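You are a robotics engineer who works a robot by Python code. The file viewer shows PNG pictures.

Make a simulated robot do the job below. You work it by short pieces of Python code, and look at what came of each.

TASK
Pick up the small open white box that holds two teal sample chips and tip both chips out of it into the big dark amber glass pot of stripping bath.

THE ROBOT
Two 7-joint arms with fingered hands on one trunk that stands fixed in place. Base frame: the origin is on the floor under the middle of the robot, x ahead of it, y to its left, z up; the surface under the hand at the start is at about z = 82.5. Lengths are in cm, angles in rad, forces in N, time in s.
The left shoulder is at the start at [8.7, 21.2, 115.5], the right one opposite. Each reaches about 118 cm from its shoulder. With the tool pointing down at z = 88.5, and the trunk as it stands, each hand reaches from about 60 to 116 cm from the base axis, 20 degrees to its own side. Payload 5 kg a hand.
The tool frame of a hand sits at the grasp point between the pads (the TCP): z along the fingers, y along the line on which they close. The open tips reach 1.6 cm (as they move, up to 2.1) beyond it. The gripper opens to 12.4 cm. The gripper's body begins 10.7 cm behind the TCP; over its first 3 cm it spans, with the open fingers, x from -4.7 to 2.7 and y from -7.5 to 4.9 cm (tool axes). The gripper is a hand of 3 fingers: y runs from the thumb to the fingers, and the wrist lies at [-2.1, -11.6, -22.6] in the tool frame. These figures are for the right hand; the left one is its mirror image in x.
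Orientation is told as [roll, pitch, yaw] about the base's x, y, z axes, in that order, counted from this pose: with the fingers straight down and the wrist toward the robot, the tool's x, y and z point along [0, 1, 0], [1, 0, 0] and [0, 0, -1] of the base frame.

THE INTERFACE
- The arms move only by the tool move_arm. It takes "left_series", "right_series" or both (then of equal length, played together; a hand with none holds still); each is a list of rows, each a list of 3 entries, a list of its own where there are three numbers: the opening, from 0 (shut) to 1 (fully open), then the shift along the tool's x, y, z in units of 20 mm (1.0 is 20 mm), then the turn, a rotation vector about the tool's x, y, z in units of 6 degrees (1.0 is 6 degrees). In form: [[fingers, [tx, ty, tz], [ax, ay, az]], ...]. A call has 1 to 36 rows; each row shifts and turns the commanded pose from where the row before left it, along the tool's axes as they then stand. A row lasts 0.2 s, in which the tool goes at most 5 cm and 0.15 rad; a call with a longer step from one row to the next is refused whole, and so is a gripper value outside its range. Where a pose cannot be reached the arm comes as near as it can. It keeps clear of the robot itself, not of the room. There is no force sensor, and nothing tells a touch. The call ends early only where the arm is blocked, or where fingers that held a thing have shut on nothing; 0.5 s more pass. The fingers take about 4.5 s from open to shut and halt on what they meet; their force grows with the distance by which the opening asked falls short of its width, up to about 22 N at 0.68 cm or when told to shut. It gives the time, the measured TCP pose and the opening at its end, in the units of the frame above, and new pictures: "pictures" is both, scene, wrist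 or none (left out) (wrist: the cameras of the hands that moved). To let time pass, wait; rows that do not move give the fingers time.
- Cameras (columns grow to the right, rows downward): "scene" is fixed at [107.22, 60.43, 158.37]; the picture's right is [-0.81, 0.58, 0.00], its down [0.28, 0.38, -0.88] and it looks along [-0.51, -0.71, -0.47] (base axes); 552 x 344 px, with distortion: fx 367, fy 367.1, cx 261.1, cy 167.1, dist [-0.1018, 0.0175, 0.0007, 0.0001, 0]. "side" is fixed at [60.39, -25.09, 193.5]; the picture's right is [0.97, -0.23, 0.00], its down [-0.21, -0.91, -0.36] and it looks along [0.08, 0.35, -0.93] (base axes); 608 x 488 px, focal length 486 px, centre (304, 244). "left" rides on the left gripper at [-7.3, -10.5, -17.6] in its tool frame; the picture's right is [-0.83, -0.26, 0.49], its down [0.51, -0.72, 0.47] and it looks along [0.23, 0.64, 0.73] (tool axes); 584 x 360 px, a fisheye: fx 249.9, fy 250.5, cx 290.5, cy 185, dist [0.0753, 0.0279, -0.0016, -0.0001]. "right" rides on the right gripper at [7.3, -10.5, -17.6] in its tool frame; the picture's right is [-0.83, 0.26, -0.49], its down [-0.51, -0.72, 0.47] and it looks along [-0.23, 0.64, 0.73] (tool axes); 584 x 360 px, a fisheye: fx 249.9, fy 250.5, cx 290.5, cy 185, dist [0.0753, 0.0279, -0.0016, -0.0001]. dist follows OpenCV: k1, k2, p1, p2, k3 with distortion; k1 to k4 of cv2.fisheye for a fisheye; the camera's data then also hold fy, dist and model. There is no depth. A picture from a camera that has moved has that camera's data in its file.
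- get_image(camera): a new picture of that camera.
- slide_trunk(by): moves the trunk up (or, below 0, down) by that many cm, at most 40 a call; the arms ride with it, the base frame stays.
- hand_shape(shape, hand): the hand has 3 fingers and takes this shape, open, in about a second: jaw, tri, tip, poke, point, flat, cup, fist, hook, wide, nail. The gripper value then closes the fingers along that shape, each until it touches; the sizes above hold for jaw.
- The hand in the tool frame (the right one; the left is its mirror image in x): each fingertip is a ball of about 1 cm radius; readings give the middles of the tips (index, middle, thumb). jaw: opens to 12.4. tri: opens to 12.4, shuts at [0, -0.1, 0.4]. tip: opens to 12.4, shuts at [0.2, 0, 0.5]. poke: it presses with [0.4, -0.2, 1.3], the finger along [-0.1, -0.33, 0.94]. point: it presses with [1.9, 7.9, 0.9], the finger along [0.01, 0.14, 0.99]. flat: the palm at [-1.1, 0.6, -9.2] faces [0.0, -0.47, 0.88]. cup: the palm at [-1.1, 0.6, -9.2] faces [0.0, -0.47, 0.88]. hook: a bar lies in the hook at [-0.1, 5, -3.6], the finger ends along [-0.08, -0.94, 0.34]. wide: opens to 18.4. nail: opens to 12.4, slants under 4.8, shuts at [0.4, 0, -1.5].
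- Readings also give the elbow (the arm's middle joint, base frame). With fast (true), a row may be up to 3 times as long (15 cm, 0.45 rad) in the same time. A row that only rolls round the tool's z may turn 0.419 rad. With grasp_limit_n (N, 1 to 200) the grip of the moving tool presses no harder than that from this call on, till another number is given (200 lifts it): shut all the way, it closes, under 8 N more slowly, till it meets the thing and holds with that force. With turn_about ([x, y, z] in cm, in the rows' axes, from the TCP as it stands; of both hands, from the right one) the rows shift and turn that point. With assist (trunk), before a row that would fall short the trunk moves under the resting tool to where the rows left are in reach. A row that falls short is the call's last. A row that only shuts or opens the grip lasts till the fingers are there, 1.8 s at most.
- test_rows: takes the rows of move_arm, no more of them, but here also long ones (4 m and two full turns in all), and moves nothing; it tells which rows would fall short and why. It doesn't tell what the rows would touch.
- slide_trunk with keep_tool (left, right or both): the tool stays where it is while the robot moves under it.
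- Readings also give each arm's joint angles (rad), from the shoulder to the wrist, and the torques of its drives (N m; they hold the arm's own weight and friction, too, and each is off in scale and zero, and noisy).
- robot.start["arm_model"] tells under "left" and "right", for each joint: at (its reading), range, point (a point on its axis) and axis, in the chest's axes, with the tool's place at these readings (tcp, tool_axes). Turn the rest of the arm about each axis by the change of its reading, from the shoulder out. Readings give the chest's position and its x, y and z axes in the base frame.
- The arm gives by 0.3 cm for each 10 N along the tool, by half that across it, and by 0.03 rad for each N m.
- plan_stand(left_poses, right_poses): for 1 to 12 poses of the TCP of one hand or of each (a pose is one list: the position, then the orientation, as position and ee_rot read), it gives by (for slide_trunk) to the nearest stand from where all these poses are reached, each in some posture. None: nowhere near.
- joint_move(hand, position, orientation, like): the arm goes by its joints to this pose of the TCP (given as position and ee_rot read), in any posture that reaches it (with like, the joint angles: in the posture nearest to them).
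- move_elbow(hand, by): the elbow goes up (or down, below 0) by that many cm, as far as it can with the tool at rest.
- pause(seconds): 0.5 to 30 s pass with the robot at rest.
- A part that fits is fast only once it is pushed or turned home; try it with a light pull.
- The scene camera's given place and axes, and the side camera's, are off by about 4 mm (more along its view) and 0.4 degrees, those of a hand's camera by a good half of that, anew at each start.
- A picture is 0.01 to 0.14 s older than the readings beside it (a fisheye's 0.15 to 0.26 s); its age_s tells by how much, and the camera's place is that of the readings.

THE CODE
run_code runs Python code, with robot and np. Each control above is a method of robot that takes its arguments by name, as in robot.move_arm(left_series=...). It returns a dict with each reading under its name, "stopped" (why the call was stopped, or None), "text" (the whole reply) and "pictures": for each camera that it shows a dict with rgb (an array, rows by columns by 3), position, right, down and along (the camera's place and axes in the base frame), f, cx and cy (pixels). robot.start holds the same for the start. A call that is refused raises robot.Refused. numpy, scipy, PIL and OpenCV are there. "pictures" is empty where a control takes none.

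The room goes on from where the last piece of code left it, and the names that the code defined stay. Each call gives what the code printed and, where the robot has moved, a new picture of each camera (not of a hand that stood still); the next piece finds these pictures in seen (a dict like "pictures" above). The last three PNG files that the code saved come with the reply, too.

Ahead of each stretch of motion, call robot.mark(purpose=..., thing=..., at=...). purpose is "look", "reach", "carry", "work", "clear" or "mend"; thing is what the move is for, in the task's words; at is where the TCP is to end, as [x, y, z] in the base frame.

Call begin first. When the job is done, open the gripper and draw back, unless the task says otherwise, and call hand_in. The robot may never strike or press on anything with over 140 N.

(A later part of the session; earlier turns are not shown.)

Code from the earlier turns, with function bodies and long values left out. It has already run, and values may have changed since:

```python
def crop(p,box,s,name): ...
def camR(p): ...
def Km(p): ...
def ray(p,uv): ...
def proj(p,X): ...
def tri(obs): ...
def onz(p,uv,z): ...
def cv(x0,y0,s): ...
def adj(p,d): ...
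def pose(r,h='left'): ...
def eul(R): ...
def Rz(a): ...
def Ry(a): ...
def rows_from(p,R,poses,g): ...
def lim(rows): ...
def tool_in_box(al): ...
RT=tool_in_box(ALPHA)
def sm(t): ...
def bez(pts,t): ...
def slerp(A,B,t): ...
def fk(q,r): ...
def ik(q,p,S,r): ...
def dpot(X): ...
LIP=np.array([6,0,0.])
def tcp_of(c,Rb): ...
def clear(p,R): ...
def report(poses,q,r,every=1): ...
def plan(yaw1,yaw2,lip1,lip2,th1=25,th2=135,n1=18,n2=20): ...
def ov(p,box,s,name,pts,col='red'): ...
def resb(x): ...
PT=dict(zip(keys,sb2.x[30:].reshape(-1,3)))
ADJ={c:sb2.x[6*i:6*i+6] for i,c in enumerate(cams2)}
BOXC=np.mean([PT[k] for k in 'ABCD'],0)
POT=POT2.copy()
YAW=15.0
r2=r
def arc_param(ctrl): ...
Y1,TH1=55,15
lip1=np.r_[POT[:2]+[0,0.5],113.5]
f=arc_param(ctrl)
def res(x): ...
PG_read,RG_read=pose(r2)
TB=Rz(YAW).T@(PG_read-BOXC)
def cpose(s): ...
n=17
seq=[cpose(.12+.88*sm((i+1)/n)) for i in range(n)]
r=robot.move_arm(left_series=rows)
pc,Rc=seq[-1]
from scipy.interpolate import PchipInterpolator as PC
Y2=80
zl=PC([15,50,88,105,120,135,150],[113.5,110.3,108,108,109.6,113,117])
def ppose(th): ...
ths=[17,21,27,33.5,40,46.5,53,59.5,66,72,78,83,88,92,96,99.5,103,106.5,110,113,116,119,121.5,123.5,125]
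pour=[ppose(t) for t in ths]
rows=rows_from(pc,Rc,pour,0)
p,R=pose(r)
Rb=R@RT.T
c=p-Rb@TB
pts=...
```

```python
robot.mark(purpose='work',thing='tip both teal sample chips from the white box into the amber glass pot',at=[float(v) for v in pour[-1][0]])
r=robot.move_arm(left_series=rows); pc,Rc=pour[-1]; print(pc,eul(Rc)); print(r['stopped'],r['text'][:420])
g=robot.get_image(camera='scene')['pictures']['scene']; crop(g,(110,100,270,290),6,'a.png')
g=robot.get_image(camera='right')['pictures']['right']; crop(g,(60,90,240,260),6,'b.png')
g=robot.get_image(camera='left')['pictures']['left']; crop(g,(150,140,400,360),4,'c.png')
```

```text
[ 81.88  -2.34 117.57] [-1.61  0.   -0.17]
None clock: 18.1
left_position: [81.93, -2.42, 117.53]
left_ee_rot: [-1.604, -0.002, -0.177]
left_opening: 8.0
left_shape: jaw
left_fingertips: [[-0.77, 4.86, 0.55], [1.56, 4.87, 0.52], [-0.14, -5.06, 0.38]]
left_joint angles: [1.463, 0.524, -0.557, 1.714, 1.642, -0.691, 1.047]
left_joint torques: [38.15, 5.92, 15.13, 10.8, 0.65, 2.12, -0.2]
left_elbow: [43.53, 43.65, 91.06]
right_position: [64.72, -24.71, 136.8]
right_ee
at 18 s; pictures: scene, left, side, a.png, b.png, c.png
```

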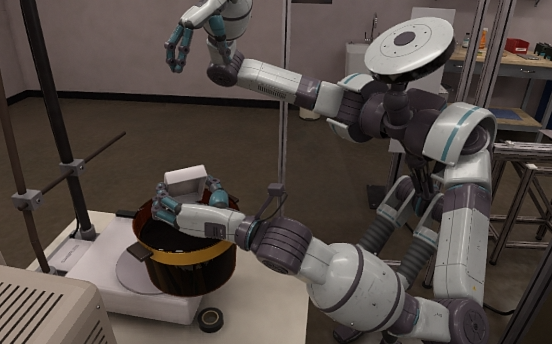

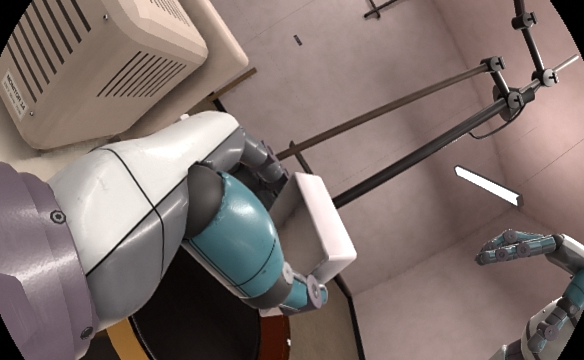

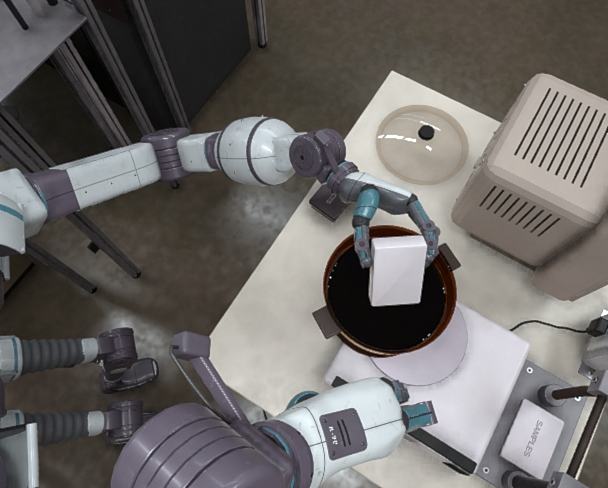

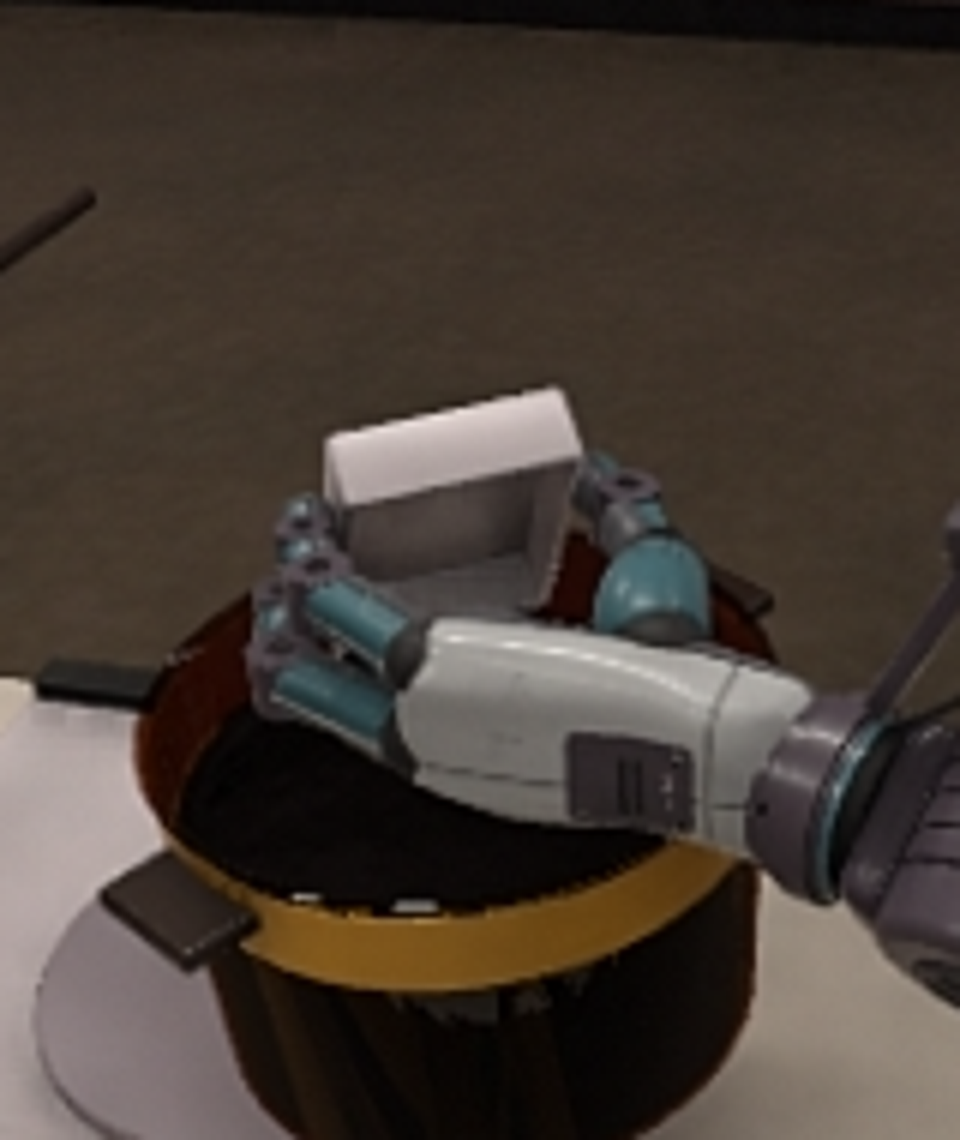

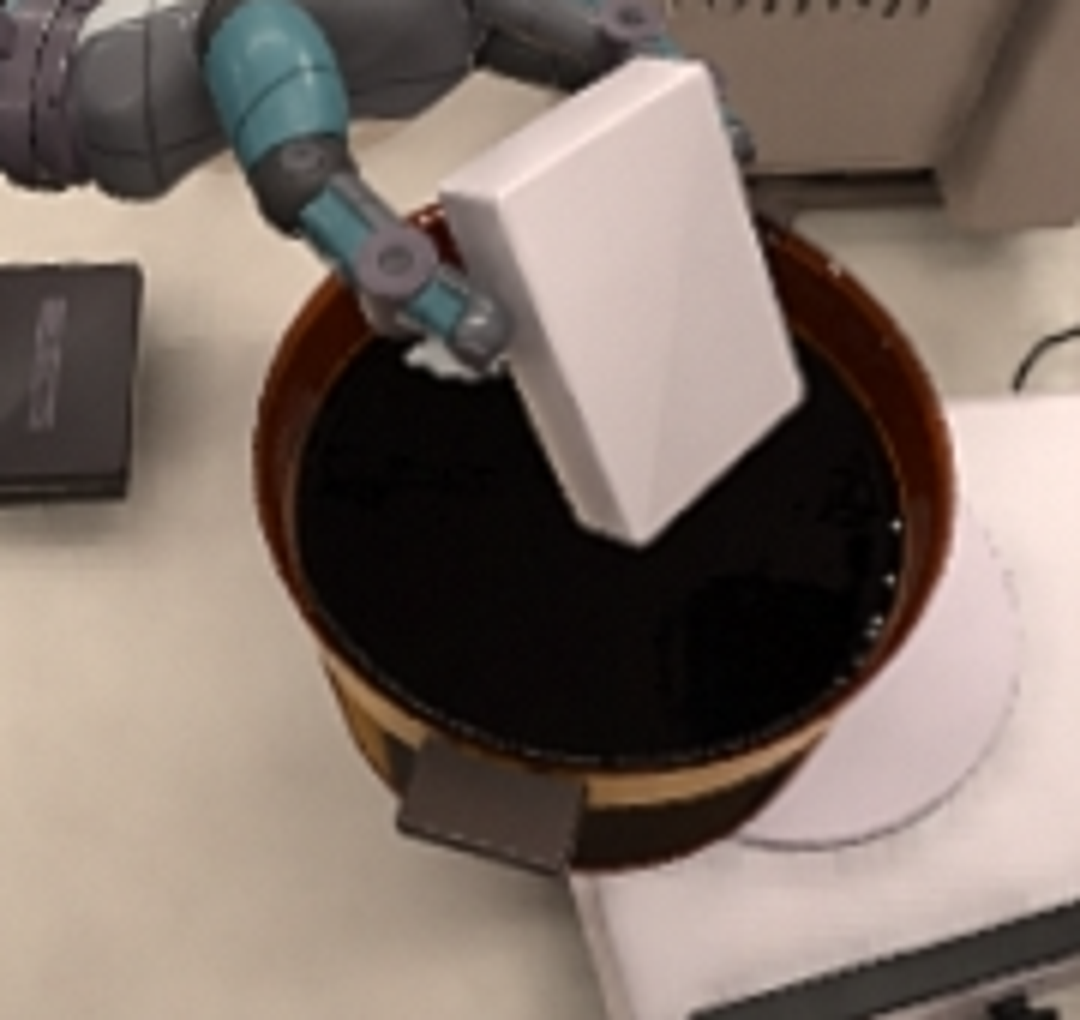

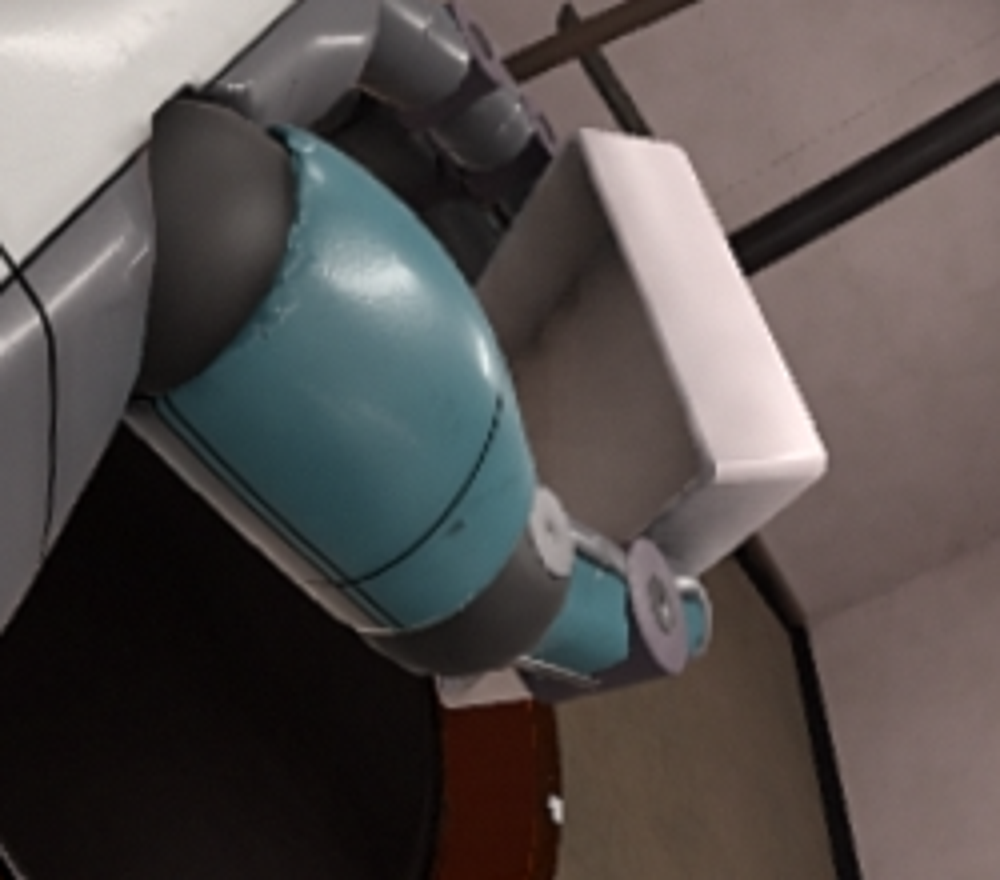

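```python
Rb=Rc@RT.T; c2=pc-Rb@TB; print(c2)
fb=arc_param([c2,c2+[-6,3,3],np.array([56,13,121.]),BOXC+[-10,8,17],BOXC+[-1.5,1.2,6],BOXC+[0,0,-.05]])
def trap(t,a=.2):
    t=np.clip(t,0,1);v=1/(1-a)
    return v*t*t/(2*a) if t<a else (1-v*(1-t)**2/(2*a) if t>1-a else v*(t-a/2))
n=34;back=[]
sfun=PC([0,.1,.3,.5,.7,.85,.94,1],[0,.015,.12,.36,.70,.915,.985,1])
for i in range(n):
    t=(i+1)/n
    back.append(tcp_of(fb(float(sfun(t))),Rz(Y2+(YAW-Y2)*sm(np.clip((t-.1)/.75,0,1)))@Ry(125*(1-trap(t/.7)))))
report(back,r['left_joint angles'],r)
rows=rows_from(pc,Rc,back,0);print(lim(rows));print(robot.test_rows(left_series=rows)['text'])
```

```text
[ 81.8   -3.44 115.45]
0 [ 81.79  -2.32 117.63] q [ 1.47  0.53 -0.56  1.72  1.64 -0.7   1.06] elb [44. 44. 91.] wr [ 74.  22. 115.] [4.4, 9.0, 7.3] 11.6
1 [ 81.58  -2.3  117.75] q [ 1.49  0.54 -0.57  1.72  1.62 -0.72  1.07] elb [44. 44. 92.] wr [ 74.  22. 116.] [4.9, 9.0, 7.3] 12.0
2 [ 81.31  -2.29 117.92] q [ 1.52  0.56 -0.59  1.73  1.59 -0.75  1.09] elb [44. 45. 94.] wr [ 74.  22. 117.] [5.7, 9.0, 7.1] 12.6
3 [ 80.97  -2.31 118.11] q [ 1.57  0.58 -0.62  1.74  1.56 -0.8   1.11] elb [45. 46. 95.] wr [ 74.  22. 120.] [6.8, 9.0, 7.0] 13.5
4 [ 80.49  -2.32 118.34] q [ 1.62  0.6  -0.65  1.74  1.54 -0.87  1.11] elb [46. 46. 98.] wr [ 73.  22. 122.] [8.2, 9.0, 6.7] 14.7
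5 [ 79.87  -2.26 118.56] q [ 1.69  0.61 -0.69  1.73  1.52 -0.96  1.09] elb [ 46.  47. 100.] wr [ 73.  21. 125.] [9.1, 4.0, 6.3] 16.0
6 [ 79.12  -2.14 118.76] q [ 1.75  0.61 -0.72  1.73  1.52 -1.04  1.06] elb [ 47.  47. 102.] wr [ 73.  21. 128.] [9.6, 2.0, 5.4] 17.4
7 [ 78.26  -1.94 118.93] q [ 1.81  0.61 -0.75  1.72  1.52 -1.12  1.01] elb [ 48.  47. 104.] wr [ 72.  20. 130.] [9.4, 2.0, 4.5] 18.8
8 [ 77.29  -1.68 119.04] q [ 1.86  0.61 -0.78  1.72  1.52 -1.2   0.96] elb [ 48.  47. 107.] wr [ 72.  19. 132.] [9.2, 2.0, 3.6] 20.1
9 [ 76.24  -1.36 119.09] q [ 1.91  0.61 -0.81  1.72  1.52 -1.28  0.9 ] elb [ 49.  46. 108.] wr [ 71.  18. 134.] [9.0, 2.0, 2.8] 21.4
10 [ 75.03  -0.95 119.07] q [ 1.95  0.61 -0.84  1.73  1.52 -1.35  0.84] elb [ 49.  46. 110.] wr [ 70.  17. 136.] [8.9, 2.0, 2.2] 22.6
11 [ 73.55  -0.37 118.98] q [ 1.99  0.61 -0.86  1.75  1.52 -1.41  0.78] elb [ 49.  46. 112.] wr [ 69.  16. 138.] [9.0, 2.0, 2.3] 23.6
12 [ 71.84   0.36 118.76] q [ 2.03  0.62 -0.89  1.79  1.51 -1.46  0.72] elb [ 49.  46. 113.] wr [ 67.  15. 139.] [9.3, 2.0, 2.4] 24.7
13 [ 69.96   1.2  118.36] q [ 2.05  0.63 -0.9   1.84  1.5  -1.51  0.66] elb [ 49.  47. 114.] wr [ 65.  14. 139.] [8.6, 1.0, 2.5] 25.6
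14 [ 67.97   2.1  117.75] q [ 2.07  0.65 -0.92  1.9   1.48 -1.54  0.6 ] elb [ 49.  48. 115.] wr [ 62.  14. 140.] [7.4, 1.0, 2.3] 26.5
15 [ 65.95   3.02 116.87] q [ 2.08  0.67 -0.94  1.98  1.46 -1.56  0.54] elb [ 48.  48. 115.] wr [ 59.  13. 139.] [6.5, 1.0, 2.0] 27.1
16 [ 63.99   3.89 115.7 ] q [ 2.09  0.69 -0.96  2.06  1.42 -1.58  0.49] elb [ 47.  49. 115.] wr [ 56.  13. 138.] [5.9, 1.0, 2.7] 27.6
17 [ 62.06   4.71 114.13] q [ 2.09  0.72 -0.97  2.16  1.37 -1.58  0.44] elb [ 47.  50. 115.] wr [ 53.  12. 137.] [5.7, 1.0, 3.9] 27.9
18 [ 60.23   5.4  112.03] q [ 2.07  0.75 -1.    2.26  1.3  -1.58  0.4 ] elb [ 46.  52. 115.] wr [ 50.  12. 134.] [6.0, 1.0, 5.2] 28.1
19 [ 58.73   5.84 109.47] q [ 2.05  0.78 -1.03  2.35  1.22 -1.56  0.36] elb [ 45.  53. 114.] wr [ 47.  12. 131.] [6.8, 1.0, 5.9] 28.0
20 [ 57.72   5.95 106.64] q [ 2.01  0.8  -1.07  2.43  1.12 -1.53  0.32] elb [ 44.  53. 112.] wr [ 45.  12. 128.] [7.1, 4.0, 6.4] 27.7
21 [ 57.22   5.77 103.79] q [ 1.96  0.82 -1.11  2.48  1.03 -1.49  0.28] elb [ 43.  54. 111.] wr [ 43.  12. 124.] [7.0, 4.0, 6.4] 27.1
22 [ 57.12   5.38 101.09] q [ 1.91  0.83 -1.15  2.5   0.95 -1.44  0.24] elb [ 43.  54. 109.] wr [ 43.  12. 121.] [7.2, 4.0, 6.0] 26.4
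23 [57.31  4.88 98.68] q [ 1.87  0.85 -1.18  2.5   0.9  -1.38  0.2 ] elb [ 42.  55. 107.] wr [ 43.  12. 119.] [7.6, 4.0, 5.3] 25.5
24 [57.7   4.28 96.36] q [ 1.83  0.85 -1.2   2.49  0.85 -1.33  0.16] elb [ 42.  55. 106.] wr [ 44.  12. 116.] [7.8, 1.0, 4.5] 24.4
25 [58.27  3.6  94.11] q [ 1.79  0.85 -1.23  2.47  0.81 -1.28  0.13] elb [ 41.  55. 105.] wr [ 45.  12. 114.] [7.2, 1.0, 3.6] 23.3
26 [58.94  2.9  92.02] q [ 1.76  0.84 -1.26  2.44  0.77 -1.24  0.1 ] elb [ 41.  54. 104.] wr [ 46.  11. 112.] [6.6, 1.0, 2.8] 22.2
27 [59.62  2.26 90.2 ] q [ 1.73  0.83 -1.28  2.42  0.74 -1.21  0.08] elb [ 41.  54. 102.] wr [ 46.  11. 110.] [6.3, 1.0, 3.1] 21.2
28 [60.21  1.71 88.7 ] q [ 1.71  0.81 -1.29  2.39  0.71 -1.19  0.08] elb [ 41.  54. 102.] wr [ 47.  10. 109.] [6.4, 4.0, 4.1] 20.5
29 [60.74  1.25 87.4 ] q [ 1.7   0.8  -1.31  2.37  0.68 -1.18  0.07] elb [ 41.  53. 101.] wr [ 48.  10. 107.] [6.0, 4.0, 5.3] 19.8
30 [61.17  0.89 86.28] q [ 1.68  0.79 -1.32  2.35  0.66 -1.17  0.07] elb [ 41.  53. 100.] wr [ 48.   9. 106.] [5.8, 4.0, 6.4] 19.3
31 [61.43  0.68 85.53] q [ 1.67  0.79 -1.32  2.34  0.64 -1.16  0.07] elb [ 41.  53. 100.] wr [ 48.   9. 106.] [5.9, 4.0, 7.2] 19.0
32 [61.58  0.56 85.05] q [ 1.67  0.78 -1.33  2.34  0.63 -1.15  0.07] elb [ 41.  52. 100.] wr [ 48.   9. 105.] [6.0, 4.0, 7.6] 18.8
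33 [61.64  0.51 84.81] q [ 1.66  0.78 -1.33  2.33  0.63 -1.15  0.07] elb [41. 52. 99.] wr [ 49.   9. 105.] [6.0, 4.0, 7.9] 18.7
(np.float64(3.0025097131059915), np.float64(0.13253853805144045))
every row is in reach
left fingertips at the last pose, as now bent (base frame): [[62.5, -4.3, 83.9], [64.4, -3.8, 85.2], [60.5, 5.4, 84.4]]
at 18 s; pictures: scene, side
```

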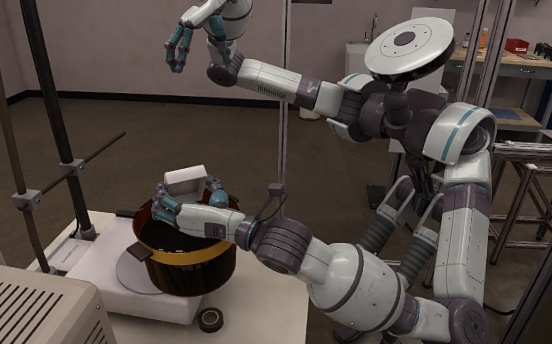

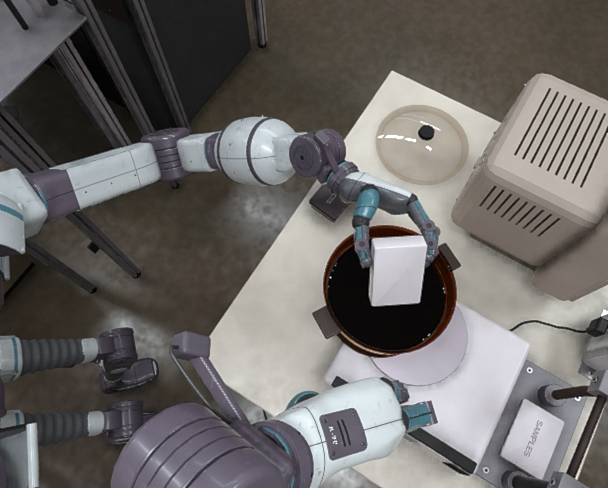

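```python
fb=arc_param([c2,c2+[-5,2.5,6.5],np.array([57,13,123.]),BOXC+[-10,8.5,17],BOXC+[-1.7,1.6,6],BOXC+[0,0,-.05]])
back=[]
for i in range(n):
    t=(i+1)/n
    back.append(tcp_of(fb(float(sfun(t))),Rz(Y2+(YAW-Y2)*sm(np.clip((t-.1)/.75,0,1)))@Ry(125*(1-trap(t/.7)))))
cl=np.array([clear(*b) for b in back]);print(cl[:,0].min(),cl[:,2])
rows=rows_from(pc,Rc,back,0);tt=robot.test_rows(left_series=rows)['text'];print(lim(rows),tt)
if cl[:,2].min()>2.7 and tt.startswith('every row'):
    robot.mark(purpose='carry',thing='small open white box',at=[float(v) for v in back[-1][0]])
    r=robot.move_arm(left_series=rows); pc,Rc=back[-1]; print(pc,eul(Rc)); print(r['stopped'],r['text'][:420])
    pts=[PT[k] for k in 'ABCD']+[np.r_[PT[k][:2],82.45] for k in 'ABCD']
    ov(robot.get_image(camera='left')['pictures']['left'],(230,140,380,330),6,'a.png',pts)
    ov(adj(robot.get_image(camera='scene')['pictures']['scene'],ADJ['scene']),(225,205,335,310),9,'b.png',pts)
```

```text
4.4 [7.4 7.4 7.3 7.3 7.2 6.8 6.2 5.4 4.8 4.3 3.9 4.  4.2 4.2 4.  3.5 3.6 4.2 5.  5.9 6.2 6.3 6.  5.4 4.7 3.8 2.9 3.1 4.1 5.3 6.4 7.1 7.6 7.9]
(np.float64(3.107101281972203), np.float64(0.13253853805144045)) every row is in reach
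left fingertips at the last pose, as now bent (base frame): [[62.5, -4.3, 83.9], [64.4, -3.8, 85.1], [60.5, 5.4, 84.3]]
[61.64  0.51 84.81] [ 0.58  0.   -1.31]
None clock: 25.5
left_position: [61.52, 0.53, 84.86]
left_ee_rot: [0.573, -0.003, -1.31]
left_opening: 7.81
left_shape: jaw
left_fingertips: [[-0.77, 4.86, 0.55], [1.56, 4.87, 0.52], [-0.05, -4.97, 0.28]]
left_joint angles: [1.646, 0.78, -1.314, 2.332, 0.63, -1.15, 0.061]
left_joint torques: [27.74, 3.3, 14.43, 6.63, -0.71, 1.22, 0.17]
left_elbow: [40.92, 52.25, 98.94]
right_position: [64.67, -24.7, 136.83]
right_ee_rot:
at 26 s; pictures: scene, left, side, a.png, b.png
```

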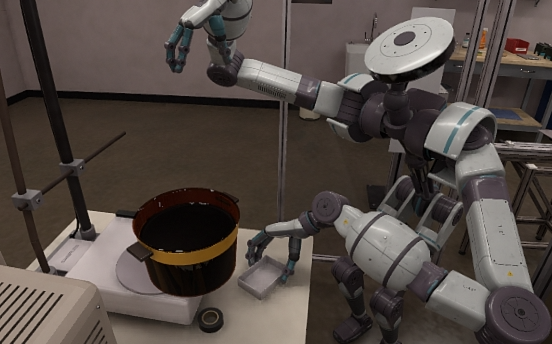

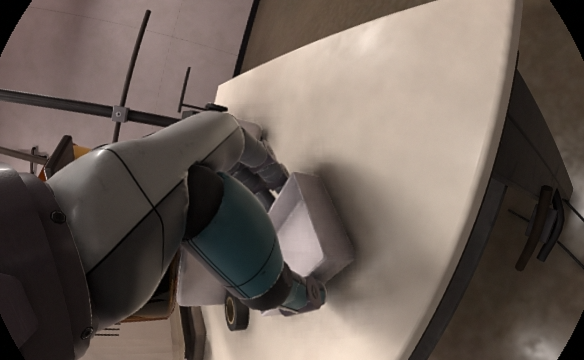

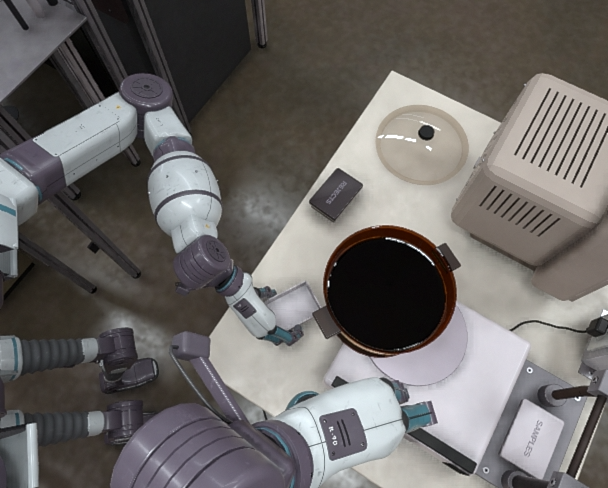

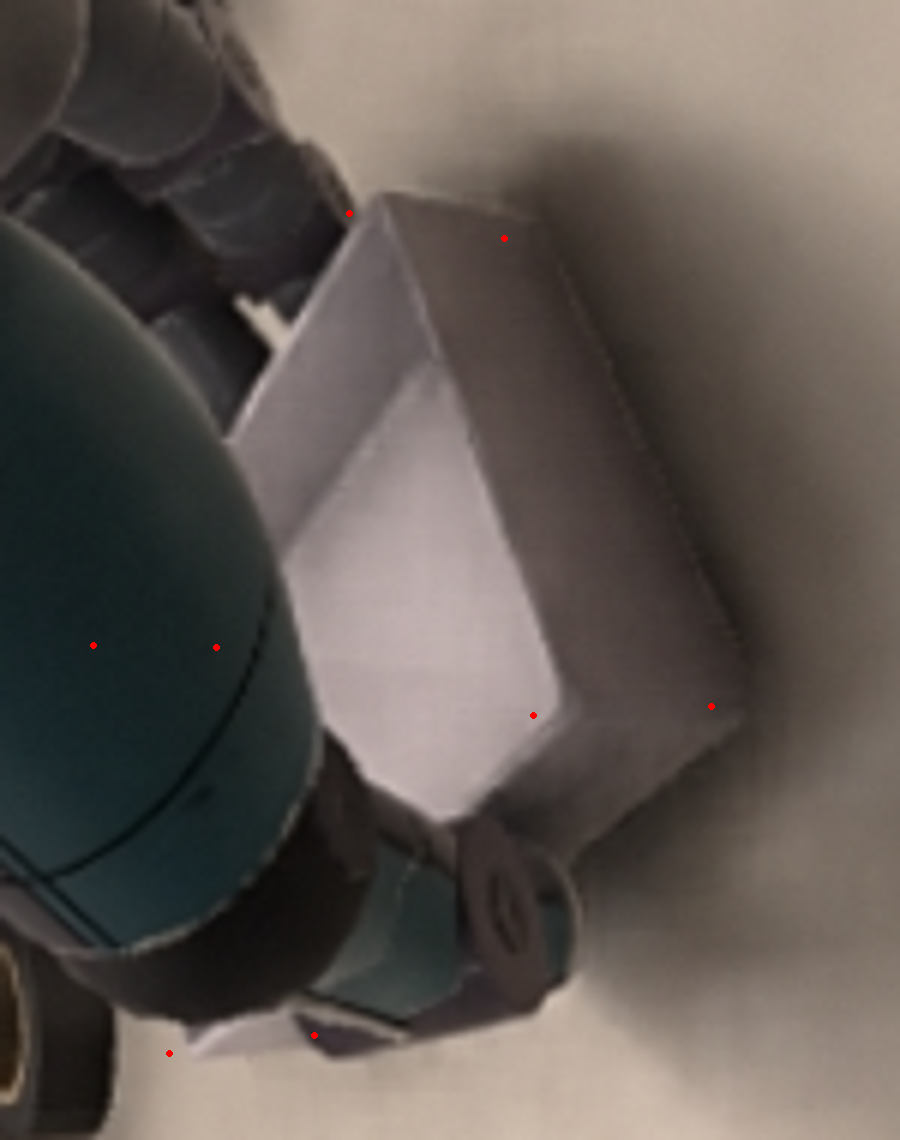

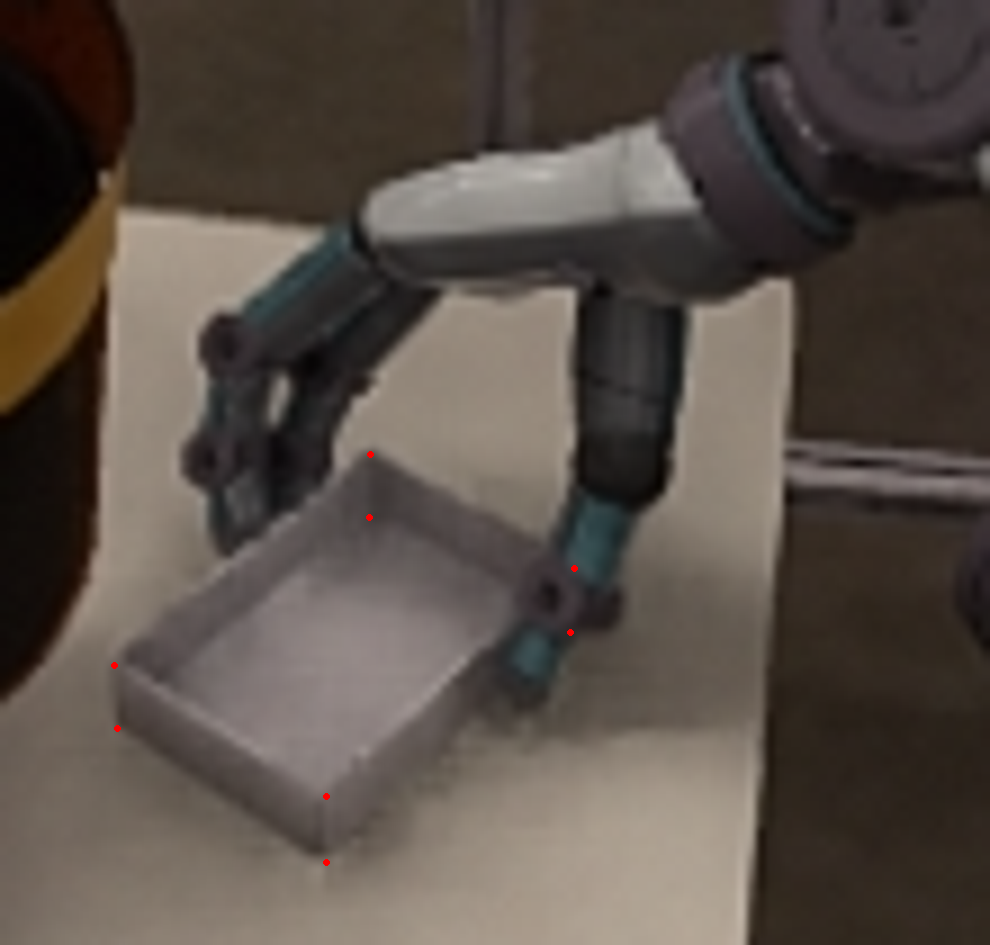

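```python
pe=np.array([61,16,108.]);n=12
fr=arc_param([pc,pc+[-3,-.8,8],pc+[-3,4,17],pe])
seq=[(fr(sm((i+1)/n)),Rc) for i in range(n)]
rows=[[.84,[0,0,0],[0,0,0]]]+rows_from(pc,Rc,seq,1.0)
tt=robot.test_rows(left_series=rows)['text'];print(lim(rows),tt,min(clear(*s)[0] for s in seq))
if tt.startswith('every row'):
    robot.mark(purpose='clear',thing='small open white box',at=[float(v) for v in pe])
    r=robot.move_arm(left_series=rows); print(r['stopped'],r['text'][:300])
    crop(robot.get_image(camera='scene')['pictures']['scene'],(0,165,330,344),4,'a.png')
    crop(robot.get_image(camera='right')['pictures']['right'],(30,0,330,360),3,'b.png')
    crop(robot.get_image(camera='side')['pictures']['side'],(230,190,530,420),4,'c.png')
```

```text
(np.float64(3.706838699702724), np.float64(0.0)) every row is in reach
left fingertips at the last pose, as now bent (base frame): [[61.9, 11.2, 107.0], [63.8, 11.7, 108.3], [59.9, 21.0, 107.6]] 5.6
None clock: 29.5
left_position: [61.14, 15.99, 108.04]
left_ee_rot: [0.578, -0.001, -1.313]
left_opening: 12.29
left_shape: jaw
left_fingertips: [[-0.87, 6.94, 0.42], [1.63, 7.09, 0.47], [0.01, -7.19, 0.17]]
left_joint angles: [1.955, 1.124, -1.009, 2.37, 1.349, -1.189, -0.236]
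left_joint torques: [24.82
at 30 s; pictures: scene, left, side, a.png, b.png, c.png
```

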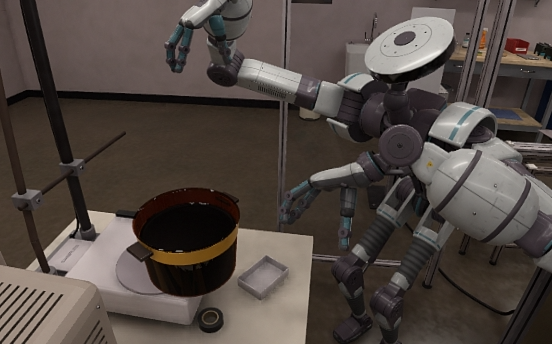

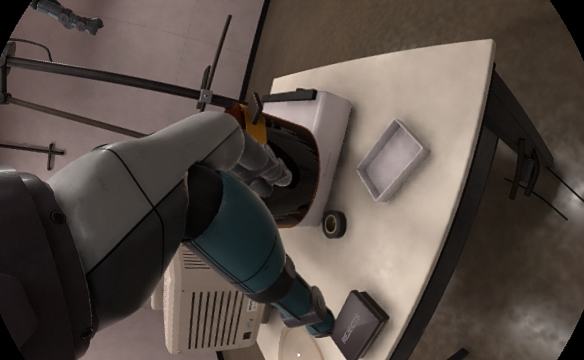

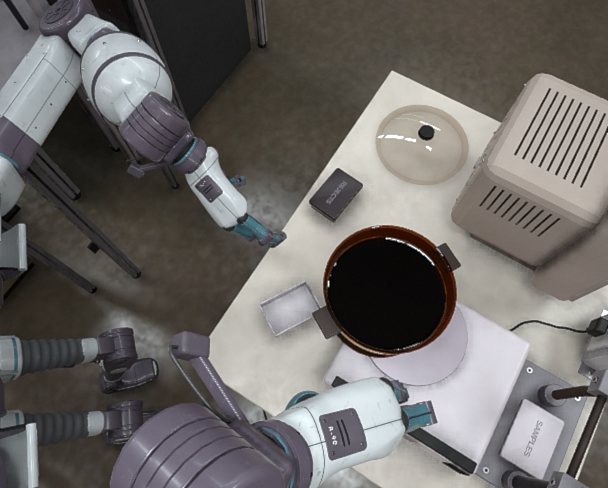

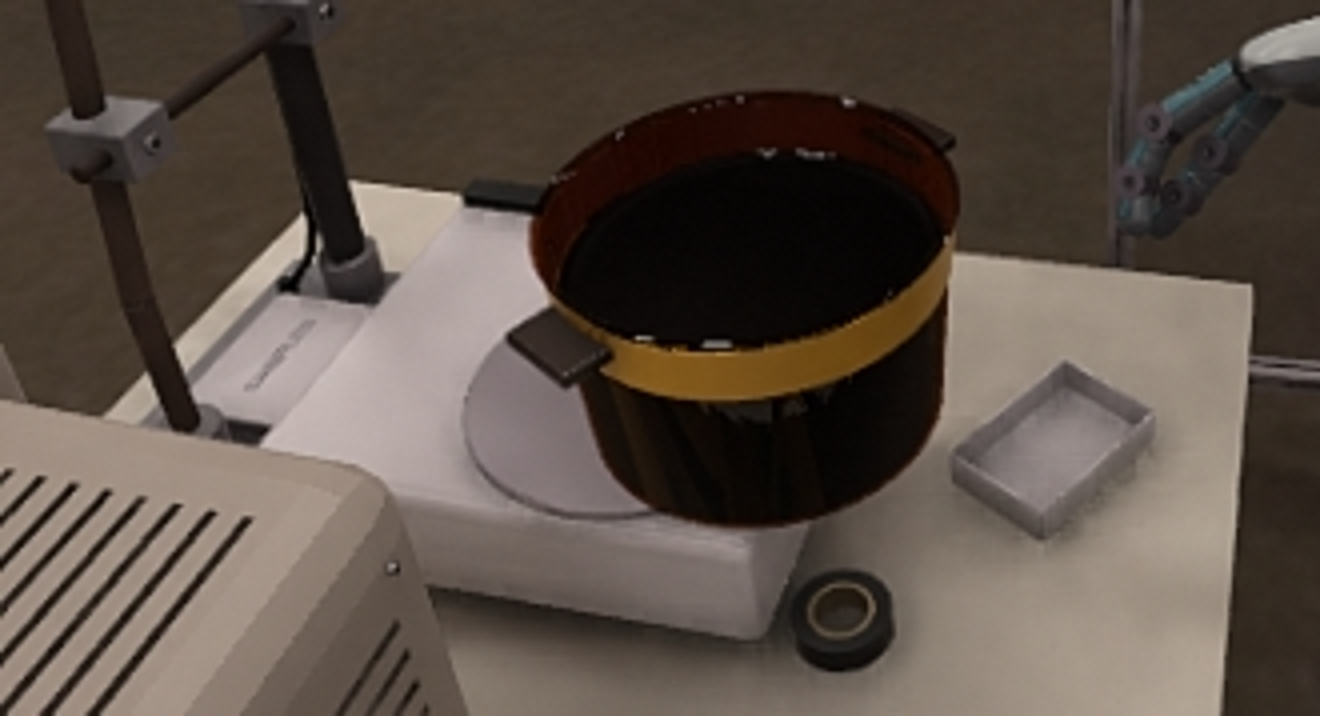

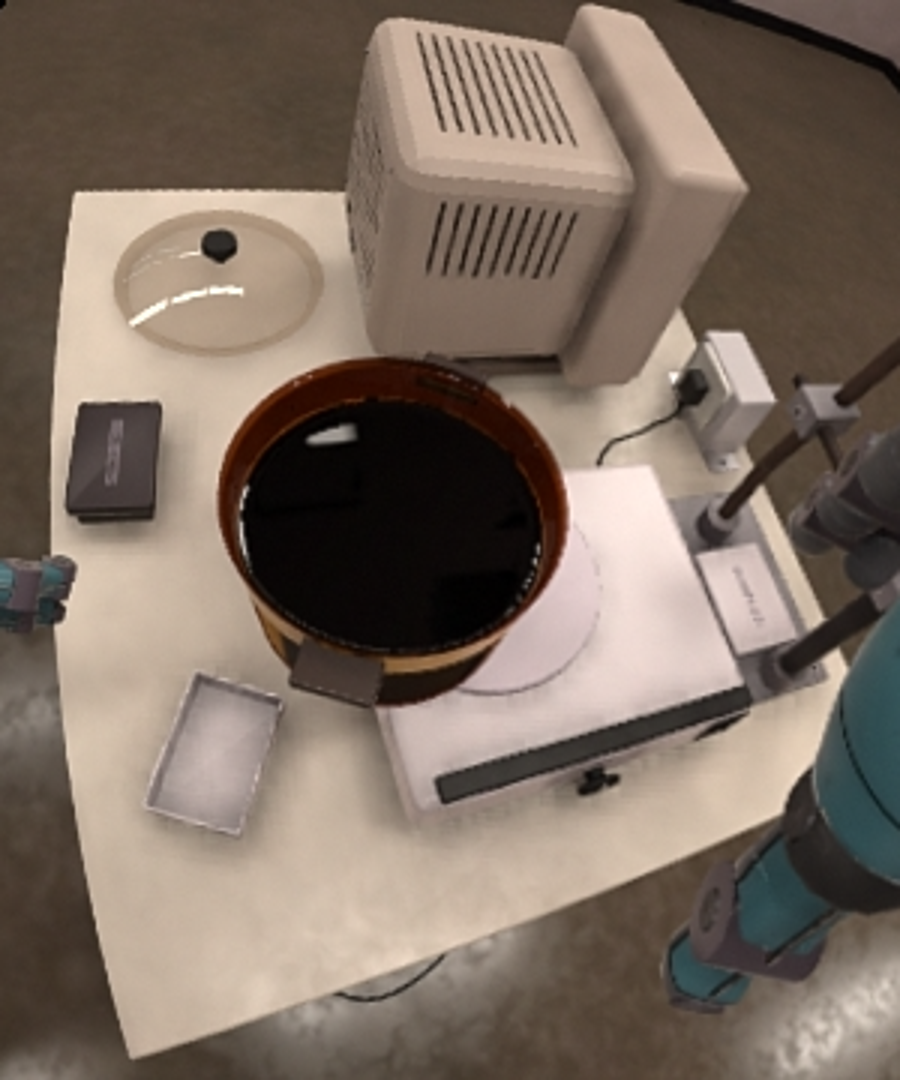

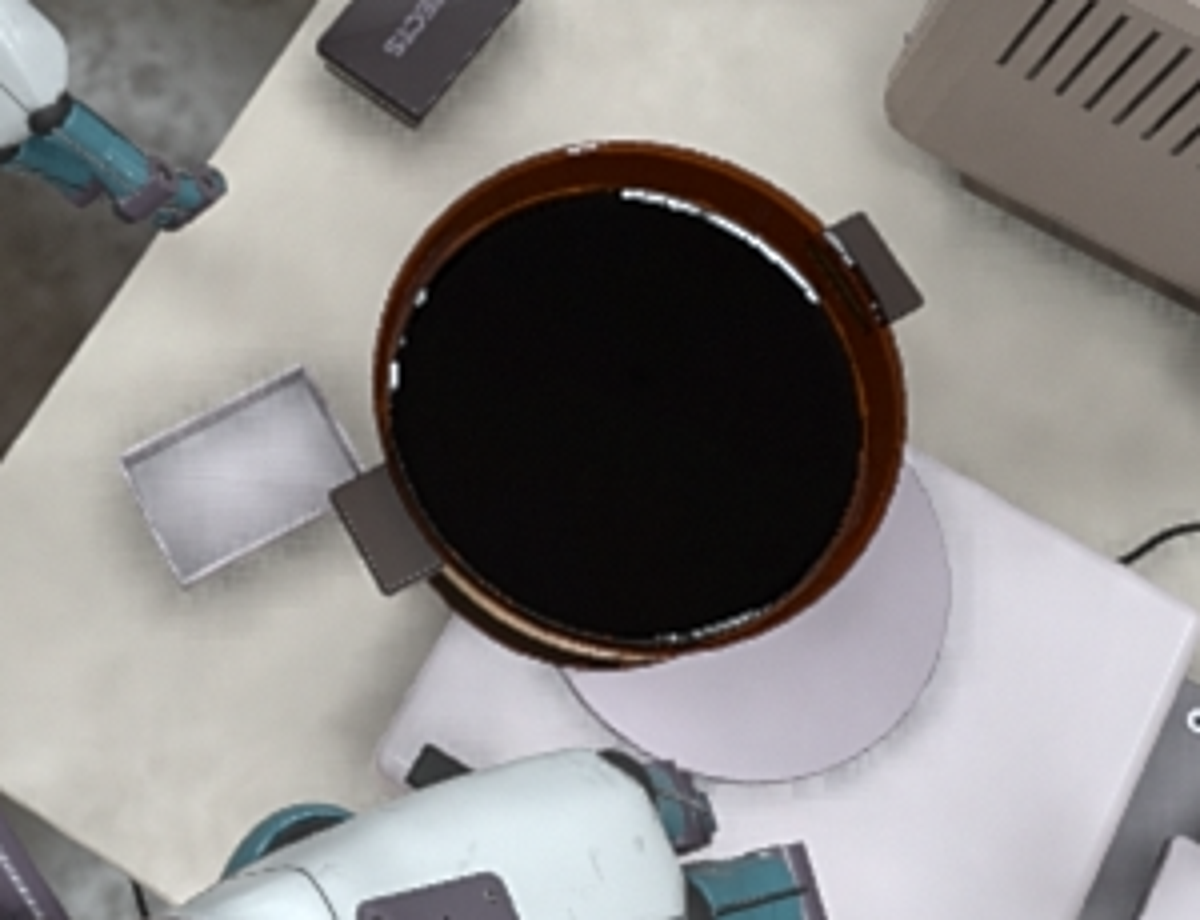

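Request:
hand_in()

```text
Handed in.
```

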